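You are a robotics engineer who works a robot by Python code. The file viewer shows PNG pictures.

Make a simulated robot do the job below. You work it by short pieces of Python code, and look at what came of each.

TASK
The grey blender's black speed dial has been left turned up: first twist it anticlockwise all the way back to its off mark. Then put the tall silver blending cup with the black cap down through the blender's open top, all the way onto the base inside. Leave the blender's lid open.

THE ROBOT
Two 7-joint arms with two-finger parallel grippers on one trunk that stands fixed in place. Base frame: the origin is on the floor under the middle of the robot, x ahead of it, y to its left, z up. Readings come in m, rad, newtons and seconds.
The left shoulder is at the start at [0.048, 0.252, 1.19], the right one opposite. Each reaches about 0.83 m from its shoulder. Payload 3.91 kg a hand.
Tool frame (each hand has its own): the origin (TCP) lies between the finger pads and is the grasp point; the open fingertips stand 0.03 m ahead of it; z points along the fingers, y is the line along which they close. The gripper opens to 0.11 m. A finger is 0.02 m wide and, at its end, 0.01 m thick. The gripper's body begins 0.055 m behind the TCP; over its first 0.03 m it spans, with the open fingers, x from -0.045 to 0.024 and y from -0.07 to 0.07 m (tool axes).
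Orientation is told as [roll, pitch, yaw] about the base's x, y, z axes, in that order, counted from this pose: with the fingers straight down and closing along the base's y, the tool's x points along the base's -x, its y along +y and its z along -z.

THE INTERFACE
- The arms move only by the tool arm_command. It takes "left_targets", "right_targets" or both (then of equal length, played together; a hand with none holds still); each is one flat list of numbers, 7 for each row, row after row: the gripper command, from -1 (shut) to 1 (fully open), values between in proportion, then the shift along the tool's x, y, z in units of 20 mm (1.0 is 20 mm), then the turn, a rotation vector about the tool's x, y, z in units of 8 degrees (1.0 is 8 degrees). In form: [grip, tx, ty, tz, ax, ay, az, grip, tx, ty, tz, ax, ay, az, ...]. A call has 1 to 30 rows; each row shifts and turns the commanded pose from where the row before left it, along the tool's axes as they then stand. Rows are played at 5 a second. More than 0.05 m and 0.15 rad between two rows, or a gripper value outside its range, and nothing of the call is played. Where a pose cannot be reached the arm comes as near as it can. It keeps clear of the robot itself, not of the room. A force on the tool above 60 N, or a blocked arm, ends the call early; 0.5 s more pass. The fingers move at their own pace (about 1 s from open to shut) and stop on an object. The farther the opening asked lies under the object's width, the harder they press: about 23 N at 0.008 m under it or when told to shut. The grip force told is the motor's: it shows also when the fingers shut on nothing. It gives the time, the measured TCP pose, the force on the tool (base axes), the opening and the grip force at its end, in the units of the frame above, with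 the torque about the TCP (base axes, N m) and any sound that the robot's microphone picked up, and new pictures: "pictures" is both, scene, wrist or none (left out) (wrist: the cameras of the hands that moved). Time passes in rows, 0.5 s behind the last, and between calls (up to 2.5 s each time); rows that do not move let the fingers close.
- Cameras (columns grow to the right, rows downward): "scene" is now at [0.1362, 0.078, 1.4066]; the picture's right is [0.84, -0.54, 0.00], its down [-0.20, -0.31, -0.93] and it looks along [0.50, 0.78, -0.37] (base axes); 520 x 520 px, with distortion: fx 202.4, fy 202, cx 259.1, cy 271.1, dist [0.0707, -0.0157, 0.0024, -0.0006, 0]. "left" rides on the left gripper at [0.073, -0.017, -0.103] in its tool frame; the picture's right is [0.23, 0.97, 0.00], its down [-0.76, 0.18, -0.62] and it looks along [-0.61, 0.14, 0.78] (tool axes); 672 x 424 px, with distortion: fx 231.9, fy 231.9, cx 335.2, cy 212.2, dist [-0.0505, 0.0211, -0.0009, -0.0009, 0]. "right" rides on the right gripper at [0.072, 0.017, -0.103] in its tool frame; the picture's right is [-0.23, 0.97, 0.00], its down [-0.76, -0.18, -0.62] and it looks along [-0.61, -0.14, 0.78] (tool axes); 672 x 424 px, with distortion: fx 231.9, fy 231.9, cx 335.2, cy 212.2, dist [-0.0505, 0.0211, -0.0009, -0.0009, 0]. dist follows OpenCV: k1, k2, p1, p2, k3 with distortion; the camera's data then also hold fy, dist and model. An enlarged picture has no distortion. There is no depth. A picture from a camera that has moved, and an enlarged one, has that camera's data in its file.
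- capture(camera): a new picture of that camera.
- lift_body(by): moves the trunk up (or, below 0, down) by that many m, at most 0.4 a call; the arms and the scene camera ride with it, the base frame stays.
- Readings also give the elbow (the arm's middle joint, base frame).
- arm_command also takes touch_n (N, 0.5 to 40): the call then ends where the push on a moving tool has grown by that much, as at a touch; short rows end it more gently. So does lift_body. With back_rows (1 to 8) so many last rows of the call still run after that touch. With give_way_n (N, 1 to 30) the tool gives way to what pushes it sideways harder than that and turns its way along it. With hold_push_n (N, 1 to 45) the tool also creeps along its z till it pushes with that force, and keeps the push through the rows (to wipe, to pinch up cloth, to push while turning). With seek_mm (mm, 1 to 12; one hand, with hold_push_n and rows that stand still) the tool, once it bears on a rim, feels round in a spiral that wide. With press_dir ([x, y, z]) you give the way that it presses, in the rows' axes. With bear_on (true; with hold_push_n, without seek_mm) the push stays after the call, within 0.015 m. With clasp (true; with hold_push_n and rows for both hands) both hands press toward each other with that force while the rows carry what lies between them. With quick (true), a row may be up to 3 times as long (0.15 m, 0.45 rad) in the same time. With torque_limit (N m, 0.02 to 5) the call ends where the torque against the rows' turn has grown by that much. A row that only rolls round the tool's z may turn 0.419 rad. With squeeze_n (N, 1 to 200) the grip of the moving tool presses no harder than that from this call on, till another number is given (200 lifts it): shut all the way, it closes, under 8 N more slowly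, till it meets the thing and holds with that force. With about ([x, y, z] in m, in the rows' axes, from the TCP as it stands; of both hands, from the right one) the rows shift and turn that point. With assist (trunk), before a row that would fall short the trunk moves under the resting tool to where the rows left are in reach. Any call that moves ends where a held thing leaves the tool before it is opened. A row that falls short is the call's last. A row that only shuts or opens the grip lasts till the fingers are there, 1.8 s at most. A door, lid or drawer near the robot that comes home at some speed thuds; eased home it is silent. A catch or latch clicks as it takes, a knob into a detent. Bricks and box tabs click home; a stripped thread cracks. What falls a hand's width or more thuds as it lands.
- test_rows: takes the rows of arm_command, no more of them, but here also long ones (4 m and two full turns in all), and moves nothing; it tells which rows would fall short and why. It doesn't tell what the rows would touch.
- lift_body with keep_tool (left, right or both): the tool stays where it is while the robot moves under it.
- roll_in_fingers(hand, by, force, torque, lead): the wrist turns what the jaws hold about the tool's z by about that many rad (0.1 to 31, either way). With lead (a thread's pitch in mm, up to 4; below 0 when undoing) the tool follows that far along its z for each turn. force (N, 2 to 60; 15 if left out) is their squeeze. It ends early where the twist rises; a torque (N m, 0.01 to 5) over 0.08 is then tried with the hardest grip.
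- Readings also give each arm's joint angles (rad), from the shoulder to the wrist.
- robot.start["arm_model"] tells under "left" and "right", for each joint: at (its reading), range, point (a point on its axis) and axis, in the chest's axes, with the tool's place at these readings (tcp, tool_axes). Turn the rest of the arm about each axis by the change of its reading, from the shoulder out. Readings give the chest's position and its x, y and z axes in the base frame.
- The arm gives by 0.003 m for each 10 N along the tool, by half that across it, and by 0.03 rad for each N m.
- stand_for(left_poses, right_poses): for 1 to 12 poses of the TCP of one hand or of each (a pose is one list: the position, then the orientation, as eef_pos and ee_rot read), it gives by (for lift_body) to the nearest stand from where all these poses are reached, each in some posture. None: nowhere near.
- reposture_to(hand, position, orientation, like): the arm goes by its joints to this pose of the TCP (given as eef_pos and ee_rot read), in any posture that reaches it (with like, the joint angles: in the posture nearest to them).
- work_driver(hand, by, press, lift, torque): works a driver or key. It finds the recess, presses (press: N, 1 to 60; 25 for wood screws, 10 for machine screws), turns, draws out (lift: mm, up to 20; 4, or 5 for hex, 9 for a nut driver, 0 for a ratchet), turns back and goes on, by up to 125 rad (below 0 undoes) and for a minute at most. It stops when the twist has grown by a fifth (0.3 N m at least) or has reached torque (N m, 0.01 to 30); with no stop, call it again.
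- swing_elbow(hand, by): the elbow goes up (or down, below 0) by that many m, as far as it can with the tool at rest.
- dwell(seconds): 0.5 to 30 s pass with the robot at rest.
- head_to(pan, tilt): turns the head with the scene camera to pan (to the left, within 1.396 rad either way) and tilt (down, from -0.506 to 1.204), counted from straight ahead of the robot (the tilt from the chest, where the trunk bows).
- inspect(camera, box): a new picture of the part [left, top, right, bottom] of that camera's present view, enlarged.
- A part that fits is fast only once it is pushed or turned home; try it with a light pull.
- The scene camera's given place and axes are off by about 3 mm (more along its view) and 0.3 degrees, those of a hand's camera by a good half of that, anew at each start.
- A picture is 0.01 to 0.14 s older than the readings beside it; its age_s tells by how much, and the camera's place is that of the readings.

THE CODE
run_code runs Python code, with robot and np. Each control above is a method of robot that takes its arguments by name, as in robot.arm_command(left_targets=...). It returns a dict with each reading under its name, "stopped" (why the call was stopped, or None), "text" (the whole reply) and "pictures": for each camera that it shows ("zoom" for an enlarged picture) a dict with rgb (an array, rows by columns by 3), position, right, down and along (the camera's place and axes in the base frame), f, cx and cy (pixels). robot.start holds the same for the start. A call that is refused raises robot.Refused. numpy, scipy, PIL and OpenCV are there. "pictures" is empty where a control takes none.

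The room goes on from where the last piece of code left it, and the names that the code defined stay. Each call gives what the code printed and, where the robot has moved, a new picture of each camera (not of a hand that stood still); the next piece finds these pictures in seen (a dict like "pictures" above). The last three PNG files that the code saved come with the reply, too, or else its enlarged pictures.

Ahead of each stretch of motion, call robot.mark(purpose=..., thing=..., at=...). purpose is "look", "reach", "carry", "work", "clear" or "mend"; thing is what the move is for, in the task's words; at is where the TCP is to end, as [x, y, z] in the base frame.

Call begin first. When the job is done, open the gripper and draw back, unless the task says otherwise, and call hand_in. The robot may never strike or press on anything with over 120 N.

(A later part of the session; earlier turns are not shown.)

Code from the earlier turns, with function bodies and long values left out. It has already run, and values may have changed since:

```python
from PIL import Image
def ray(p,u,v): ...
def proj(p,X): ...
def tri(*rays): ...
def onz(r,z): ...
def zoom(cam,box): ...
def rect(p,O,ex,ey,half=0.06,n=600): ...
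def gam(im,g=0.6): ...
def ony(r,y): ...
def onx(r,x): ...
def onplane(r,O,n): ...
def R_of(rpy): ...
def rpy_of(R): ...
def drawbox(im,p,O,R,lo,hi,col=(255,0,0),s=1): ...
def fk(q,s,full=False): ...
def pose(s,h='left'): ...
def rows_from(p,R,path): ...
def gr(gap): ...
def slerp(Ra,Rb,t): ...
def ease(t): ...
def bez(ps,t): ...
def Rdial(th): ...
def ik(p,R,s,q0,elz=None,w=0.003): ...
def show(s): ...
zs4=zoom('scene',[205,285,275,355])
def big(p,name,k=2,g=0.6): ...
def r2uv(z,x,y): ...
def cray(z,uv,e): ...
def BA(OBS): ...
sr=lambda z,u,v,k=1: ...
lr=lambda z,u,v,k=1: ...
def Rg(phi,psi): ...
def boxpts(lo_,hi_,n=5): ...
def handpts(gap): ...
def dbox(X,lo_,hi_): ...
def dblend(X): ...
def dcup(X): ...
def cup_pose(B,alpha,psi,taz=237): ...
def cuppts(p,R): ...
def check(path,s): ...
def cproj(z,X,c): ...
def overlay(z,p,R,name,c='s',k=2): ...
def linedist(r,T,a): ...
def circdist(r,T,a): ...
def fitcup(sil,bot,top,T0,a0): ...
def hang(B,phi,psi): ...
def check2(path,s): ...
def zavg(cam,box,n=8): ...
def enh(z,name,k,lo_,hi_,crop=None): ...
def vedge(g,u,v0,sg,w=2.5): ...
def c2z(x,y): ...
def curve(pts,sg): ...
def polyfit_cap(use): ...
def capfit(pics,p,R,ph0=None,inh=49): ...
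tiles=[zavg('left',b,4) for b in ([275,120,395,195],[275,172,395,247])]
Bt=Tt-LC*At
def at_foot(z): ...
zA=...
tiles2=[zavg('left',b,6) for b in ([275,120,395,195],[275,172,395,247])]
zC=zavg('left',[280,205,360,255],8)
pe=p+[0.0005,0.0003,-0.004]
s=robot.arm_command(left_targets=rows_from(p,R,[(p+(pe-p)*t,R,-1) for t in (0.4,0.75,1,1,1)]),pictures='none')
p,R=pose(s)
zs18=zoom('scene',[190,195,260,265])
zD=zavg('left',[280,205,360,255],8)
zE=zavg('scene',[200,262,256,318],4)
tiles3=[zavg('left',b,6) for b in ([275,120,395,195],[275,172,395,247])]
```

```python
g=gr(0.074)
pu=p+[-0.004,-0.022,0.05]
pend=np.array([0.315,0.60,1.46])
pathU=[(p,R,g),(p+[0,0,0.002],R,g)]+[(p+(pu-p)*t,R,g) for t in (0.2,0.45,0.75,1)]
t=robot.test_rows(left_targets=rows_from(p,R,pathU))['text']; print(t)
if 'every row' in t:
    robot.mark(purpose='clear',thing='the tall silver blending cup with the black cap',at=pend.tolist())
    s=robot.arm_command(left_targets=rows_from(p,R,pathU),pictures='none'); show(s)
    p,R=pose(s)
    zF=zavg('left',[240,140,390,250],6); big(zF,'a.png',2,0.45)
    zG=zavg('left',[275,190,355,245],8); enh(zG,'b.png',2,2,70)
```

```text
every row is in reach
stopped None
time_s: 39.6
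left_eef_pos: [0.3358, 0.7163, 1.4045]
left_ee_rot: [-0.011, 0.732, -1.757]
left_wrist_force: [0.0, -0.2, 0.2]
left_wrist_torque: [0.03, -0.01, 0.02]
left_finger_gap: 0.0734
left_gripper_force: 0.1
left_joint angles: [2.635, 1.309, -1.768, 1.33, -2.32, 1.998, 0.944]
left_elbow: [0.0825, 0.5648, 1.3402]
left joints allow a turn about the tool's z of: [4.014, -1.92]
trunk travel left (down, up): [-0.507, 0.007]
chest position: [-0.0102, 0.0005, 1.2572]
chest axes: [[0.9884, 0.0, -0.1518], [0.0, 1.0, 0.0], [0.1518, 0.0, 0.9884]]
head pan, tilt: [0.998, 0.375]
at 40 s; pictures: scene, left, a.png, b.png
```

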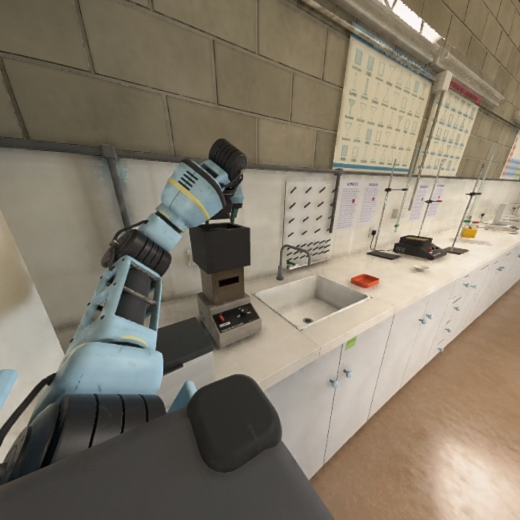

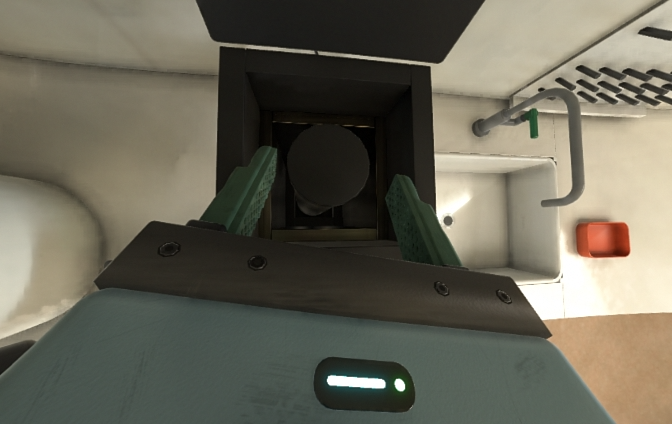

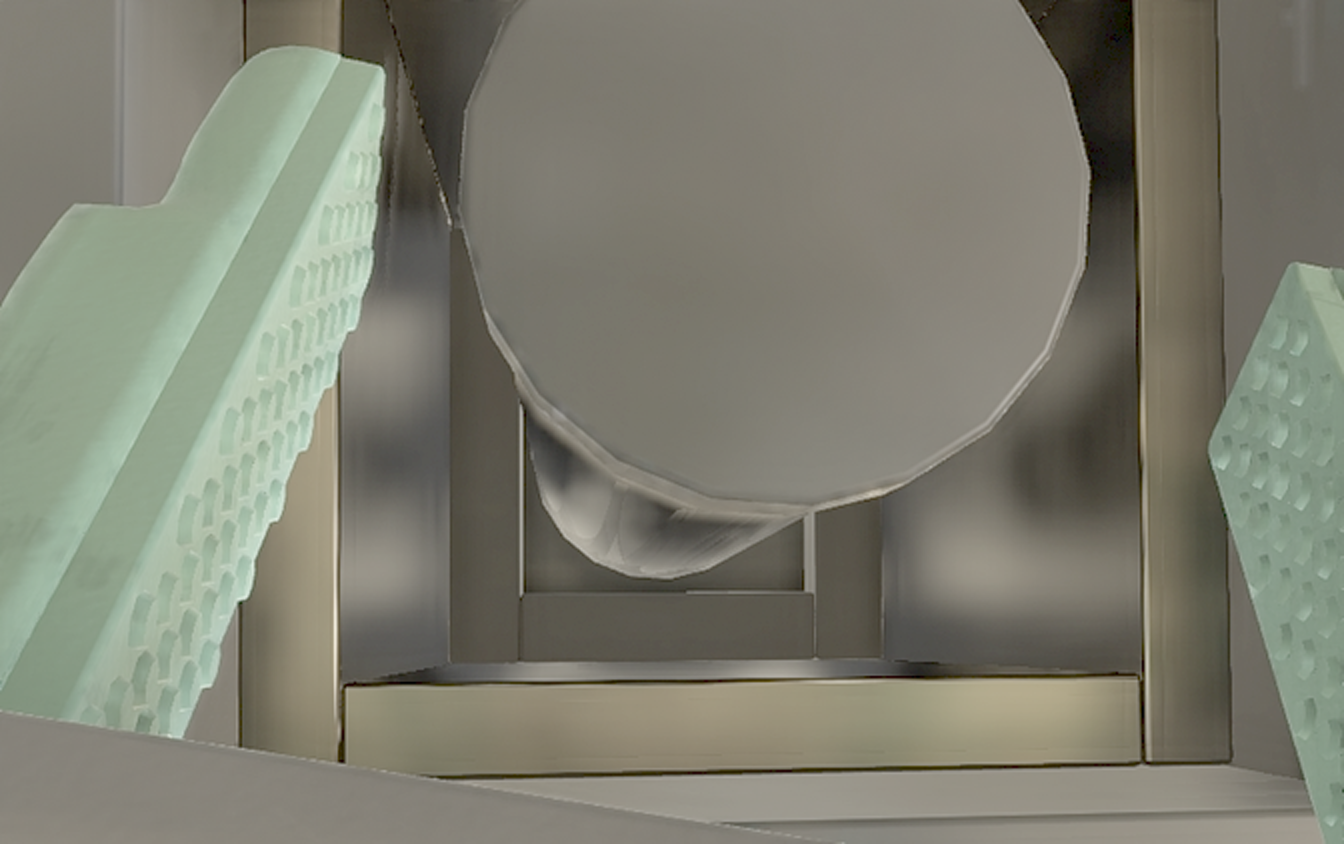

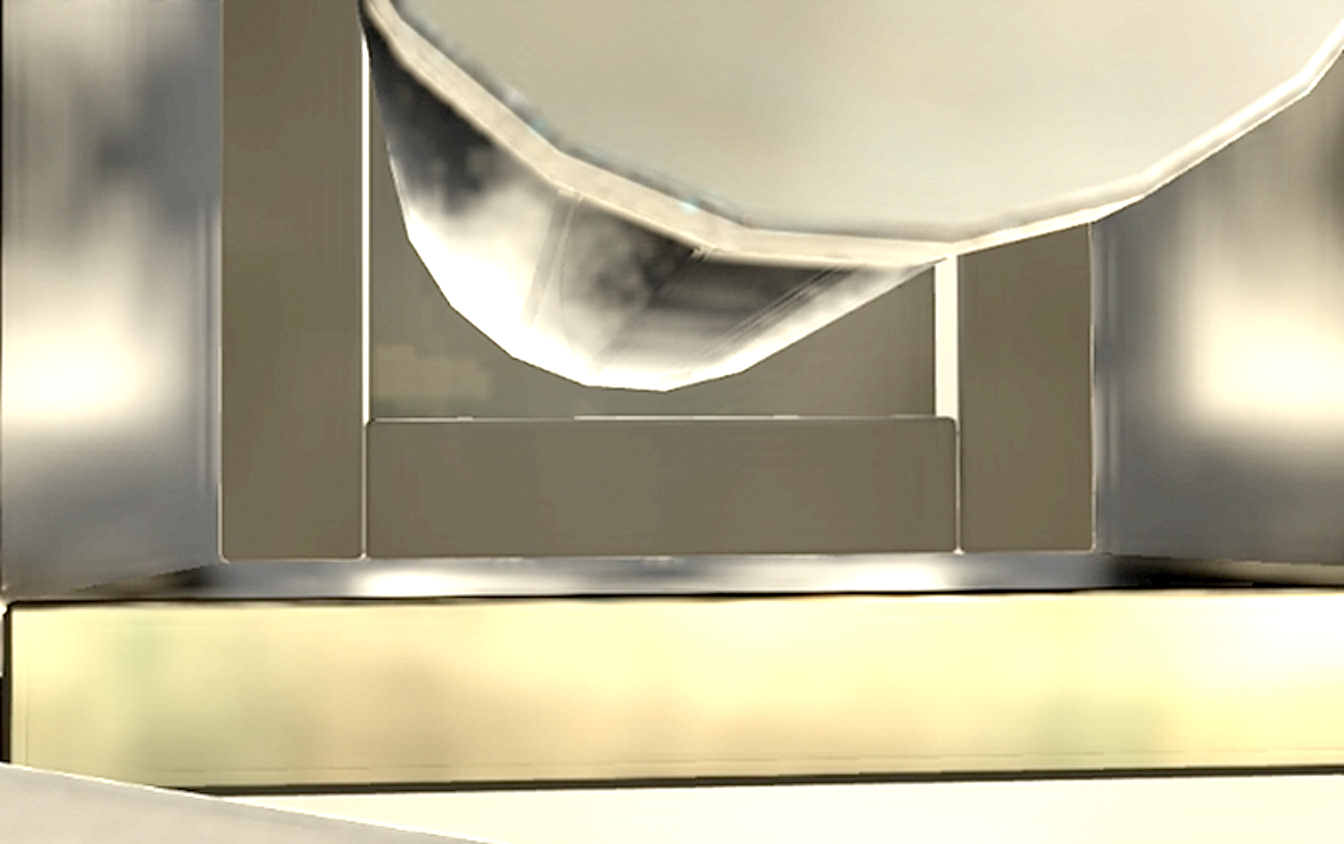

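```python
pend=np.array([0.40,0.55,1.45]); Re=Rg(38,55); N=10
pathE=[(bez([p,p+[0,-0.06,0.04],pend],ease(t)),slerp(R,Re,ease(min(1,t*1.15))),gr(0.074+0.036*ease(t))) for t in np.arange(1,N+1)/N]
print([round(dblend(p_+handpts((g+1)*.055)@R_.T),3) for p_,R_,g in pathE])
rowsE=rows_from(p,R,pathE); t=robot.test_rows(left_targets=rowsE)['text']; print(t)
if 'every row' in t:
    robot.mark(purpose='clear',thing='the grey blender',at=pend.tolist())
    s=robot.arm_command(left_targets=rowsE,pictures='none'); show(s)
    z1=zoom('scene',[140,160,330,350]); z2=zoom('scene',[205,285,275,355]); big(z1,'a.png')
    Image.fromarray(gam(np.hstack([zs4['rgb'],z2['rgb']]))).save('b.png')
```

```text
[np.float64(0.02), np.float64(0.024), np.float64(0.028), np.float64(0.037), np.float64(0.044), np.float64(0.051), np.float64(0.062), np.float64(0.075), np.float64(0.086), np.float64(0.091)]
every row is in reach
stopped None
time_s: 42.1
left_eef_pos: [0.3984, 0.5506, 1.4484]
left_ee_rot: [-0.01, 0.909, -2.186]
left_wrist_force: [-0.2, 0.1, -0.7]
left_wrist_torque: [-0.01, 0.0, -0.01]
left_finger_gap: 0.1096
left_gripper_force: 0.1
left_joint angles: [2.625, 1.187, -1.705, 1.693, -2.119, 1.974, 1.052]
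left_elbow: [0.1047, 0.5505, 1.3744]
left joints allow a turn about the tool's z of: [4.014, -1.92]
trunk travel left (down, up): [-0.507, 0.007]
chest position: [-0.0104, 0.0006, 1.2574]
chest axes: [[0.9886, 0.0, -0.1508], [0.0, 1.0, 0.0], [0.1508, 0.0, 0.9886]]
head pan, tilt: [0.998, 0.375]
at 42 s; pictures: scene, left, a.png, b.png
```

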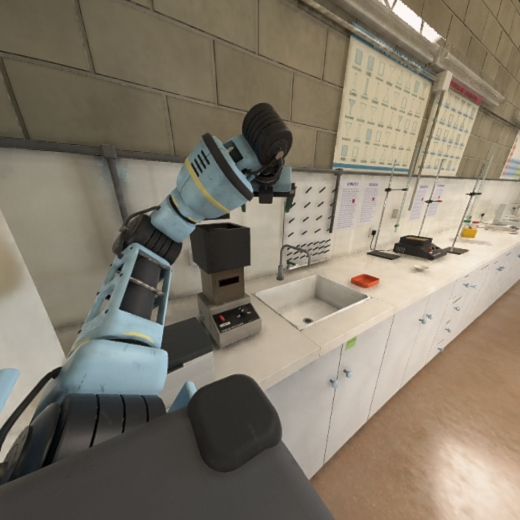

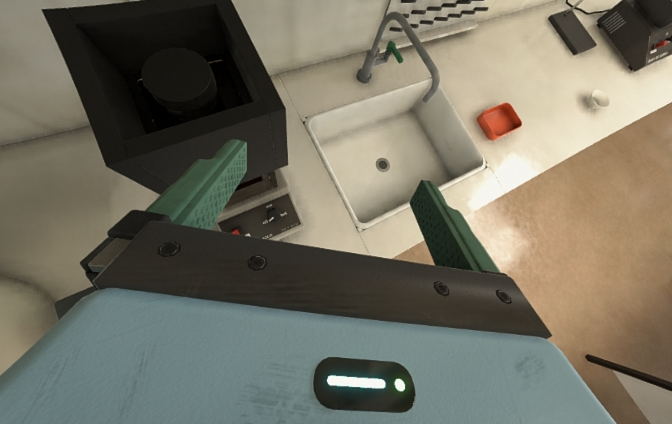

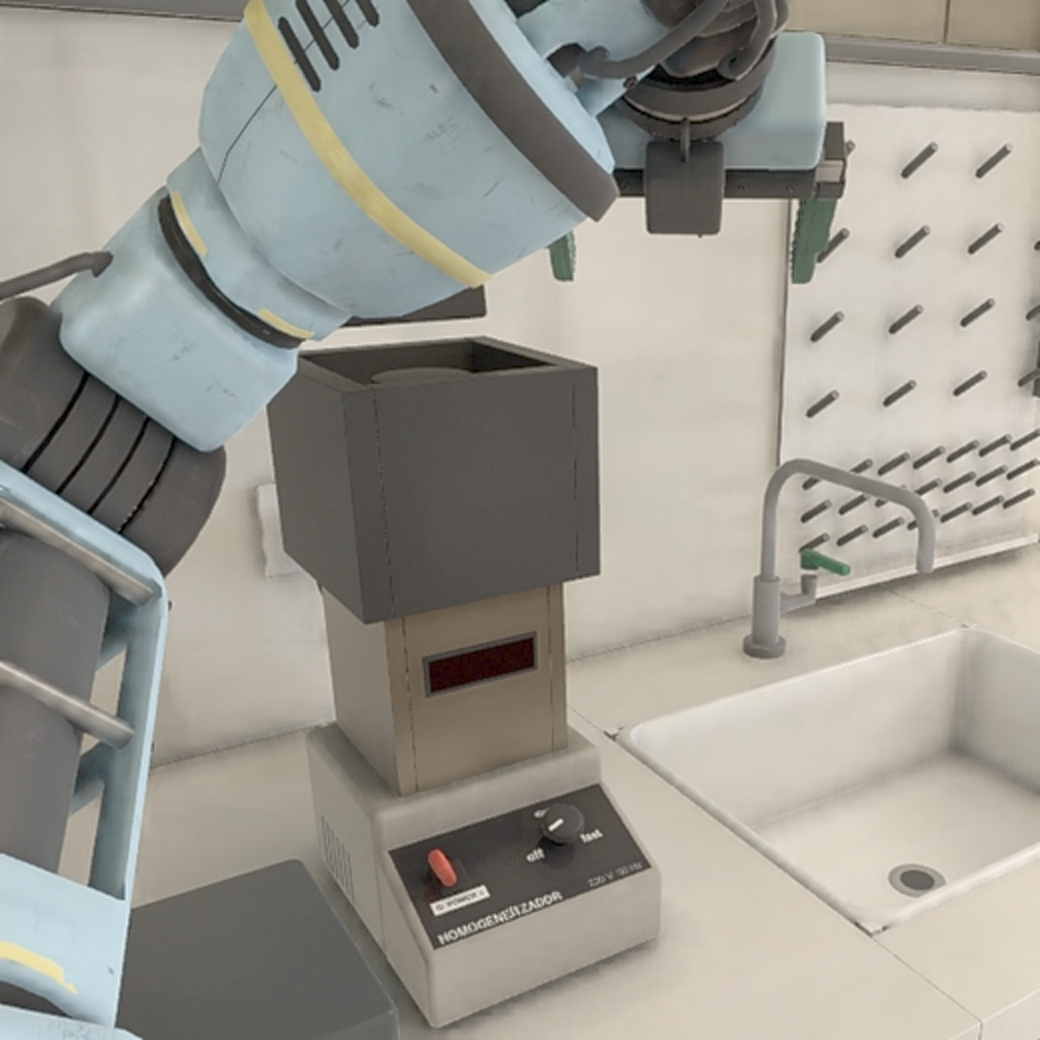

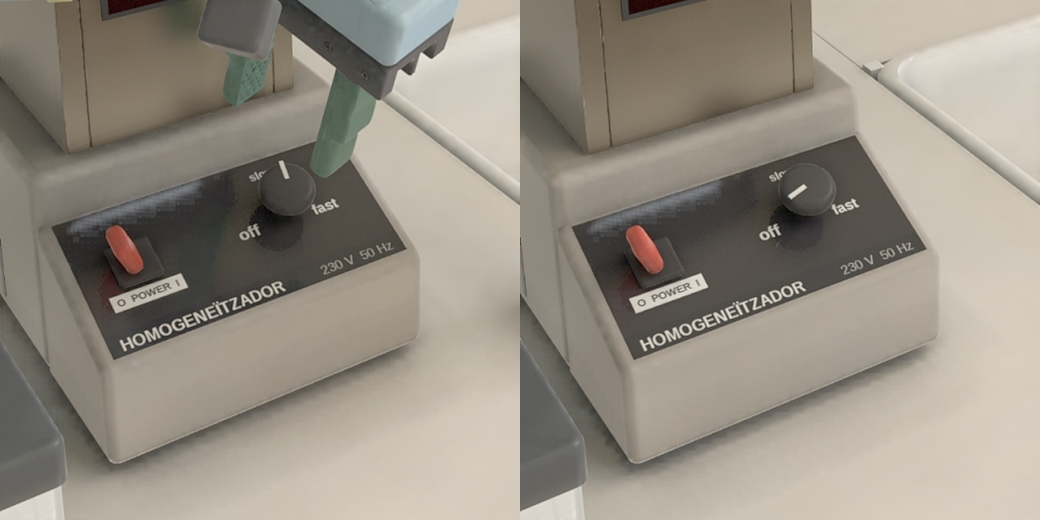

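Request:
hand_in()

```text
Handed in.
```

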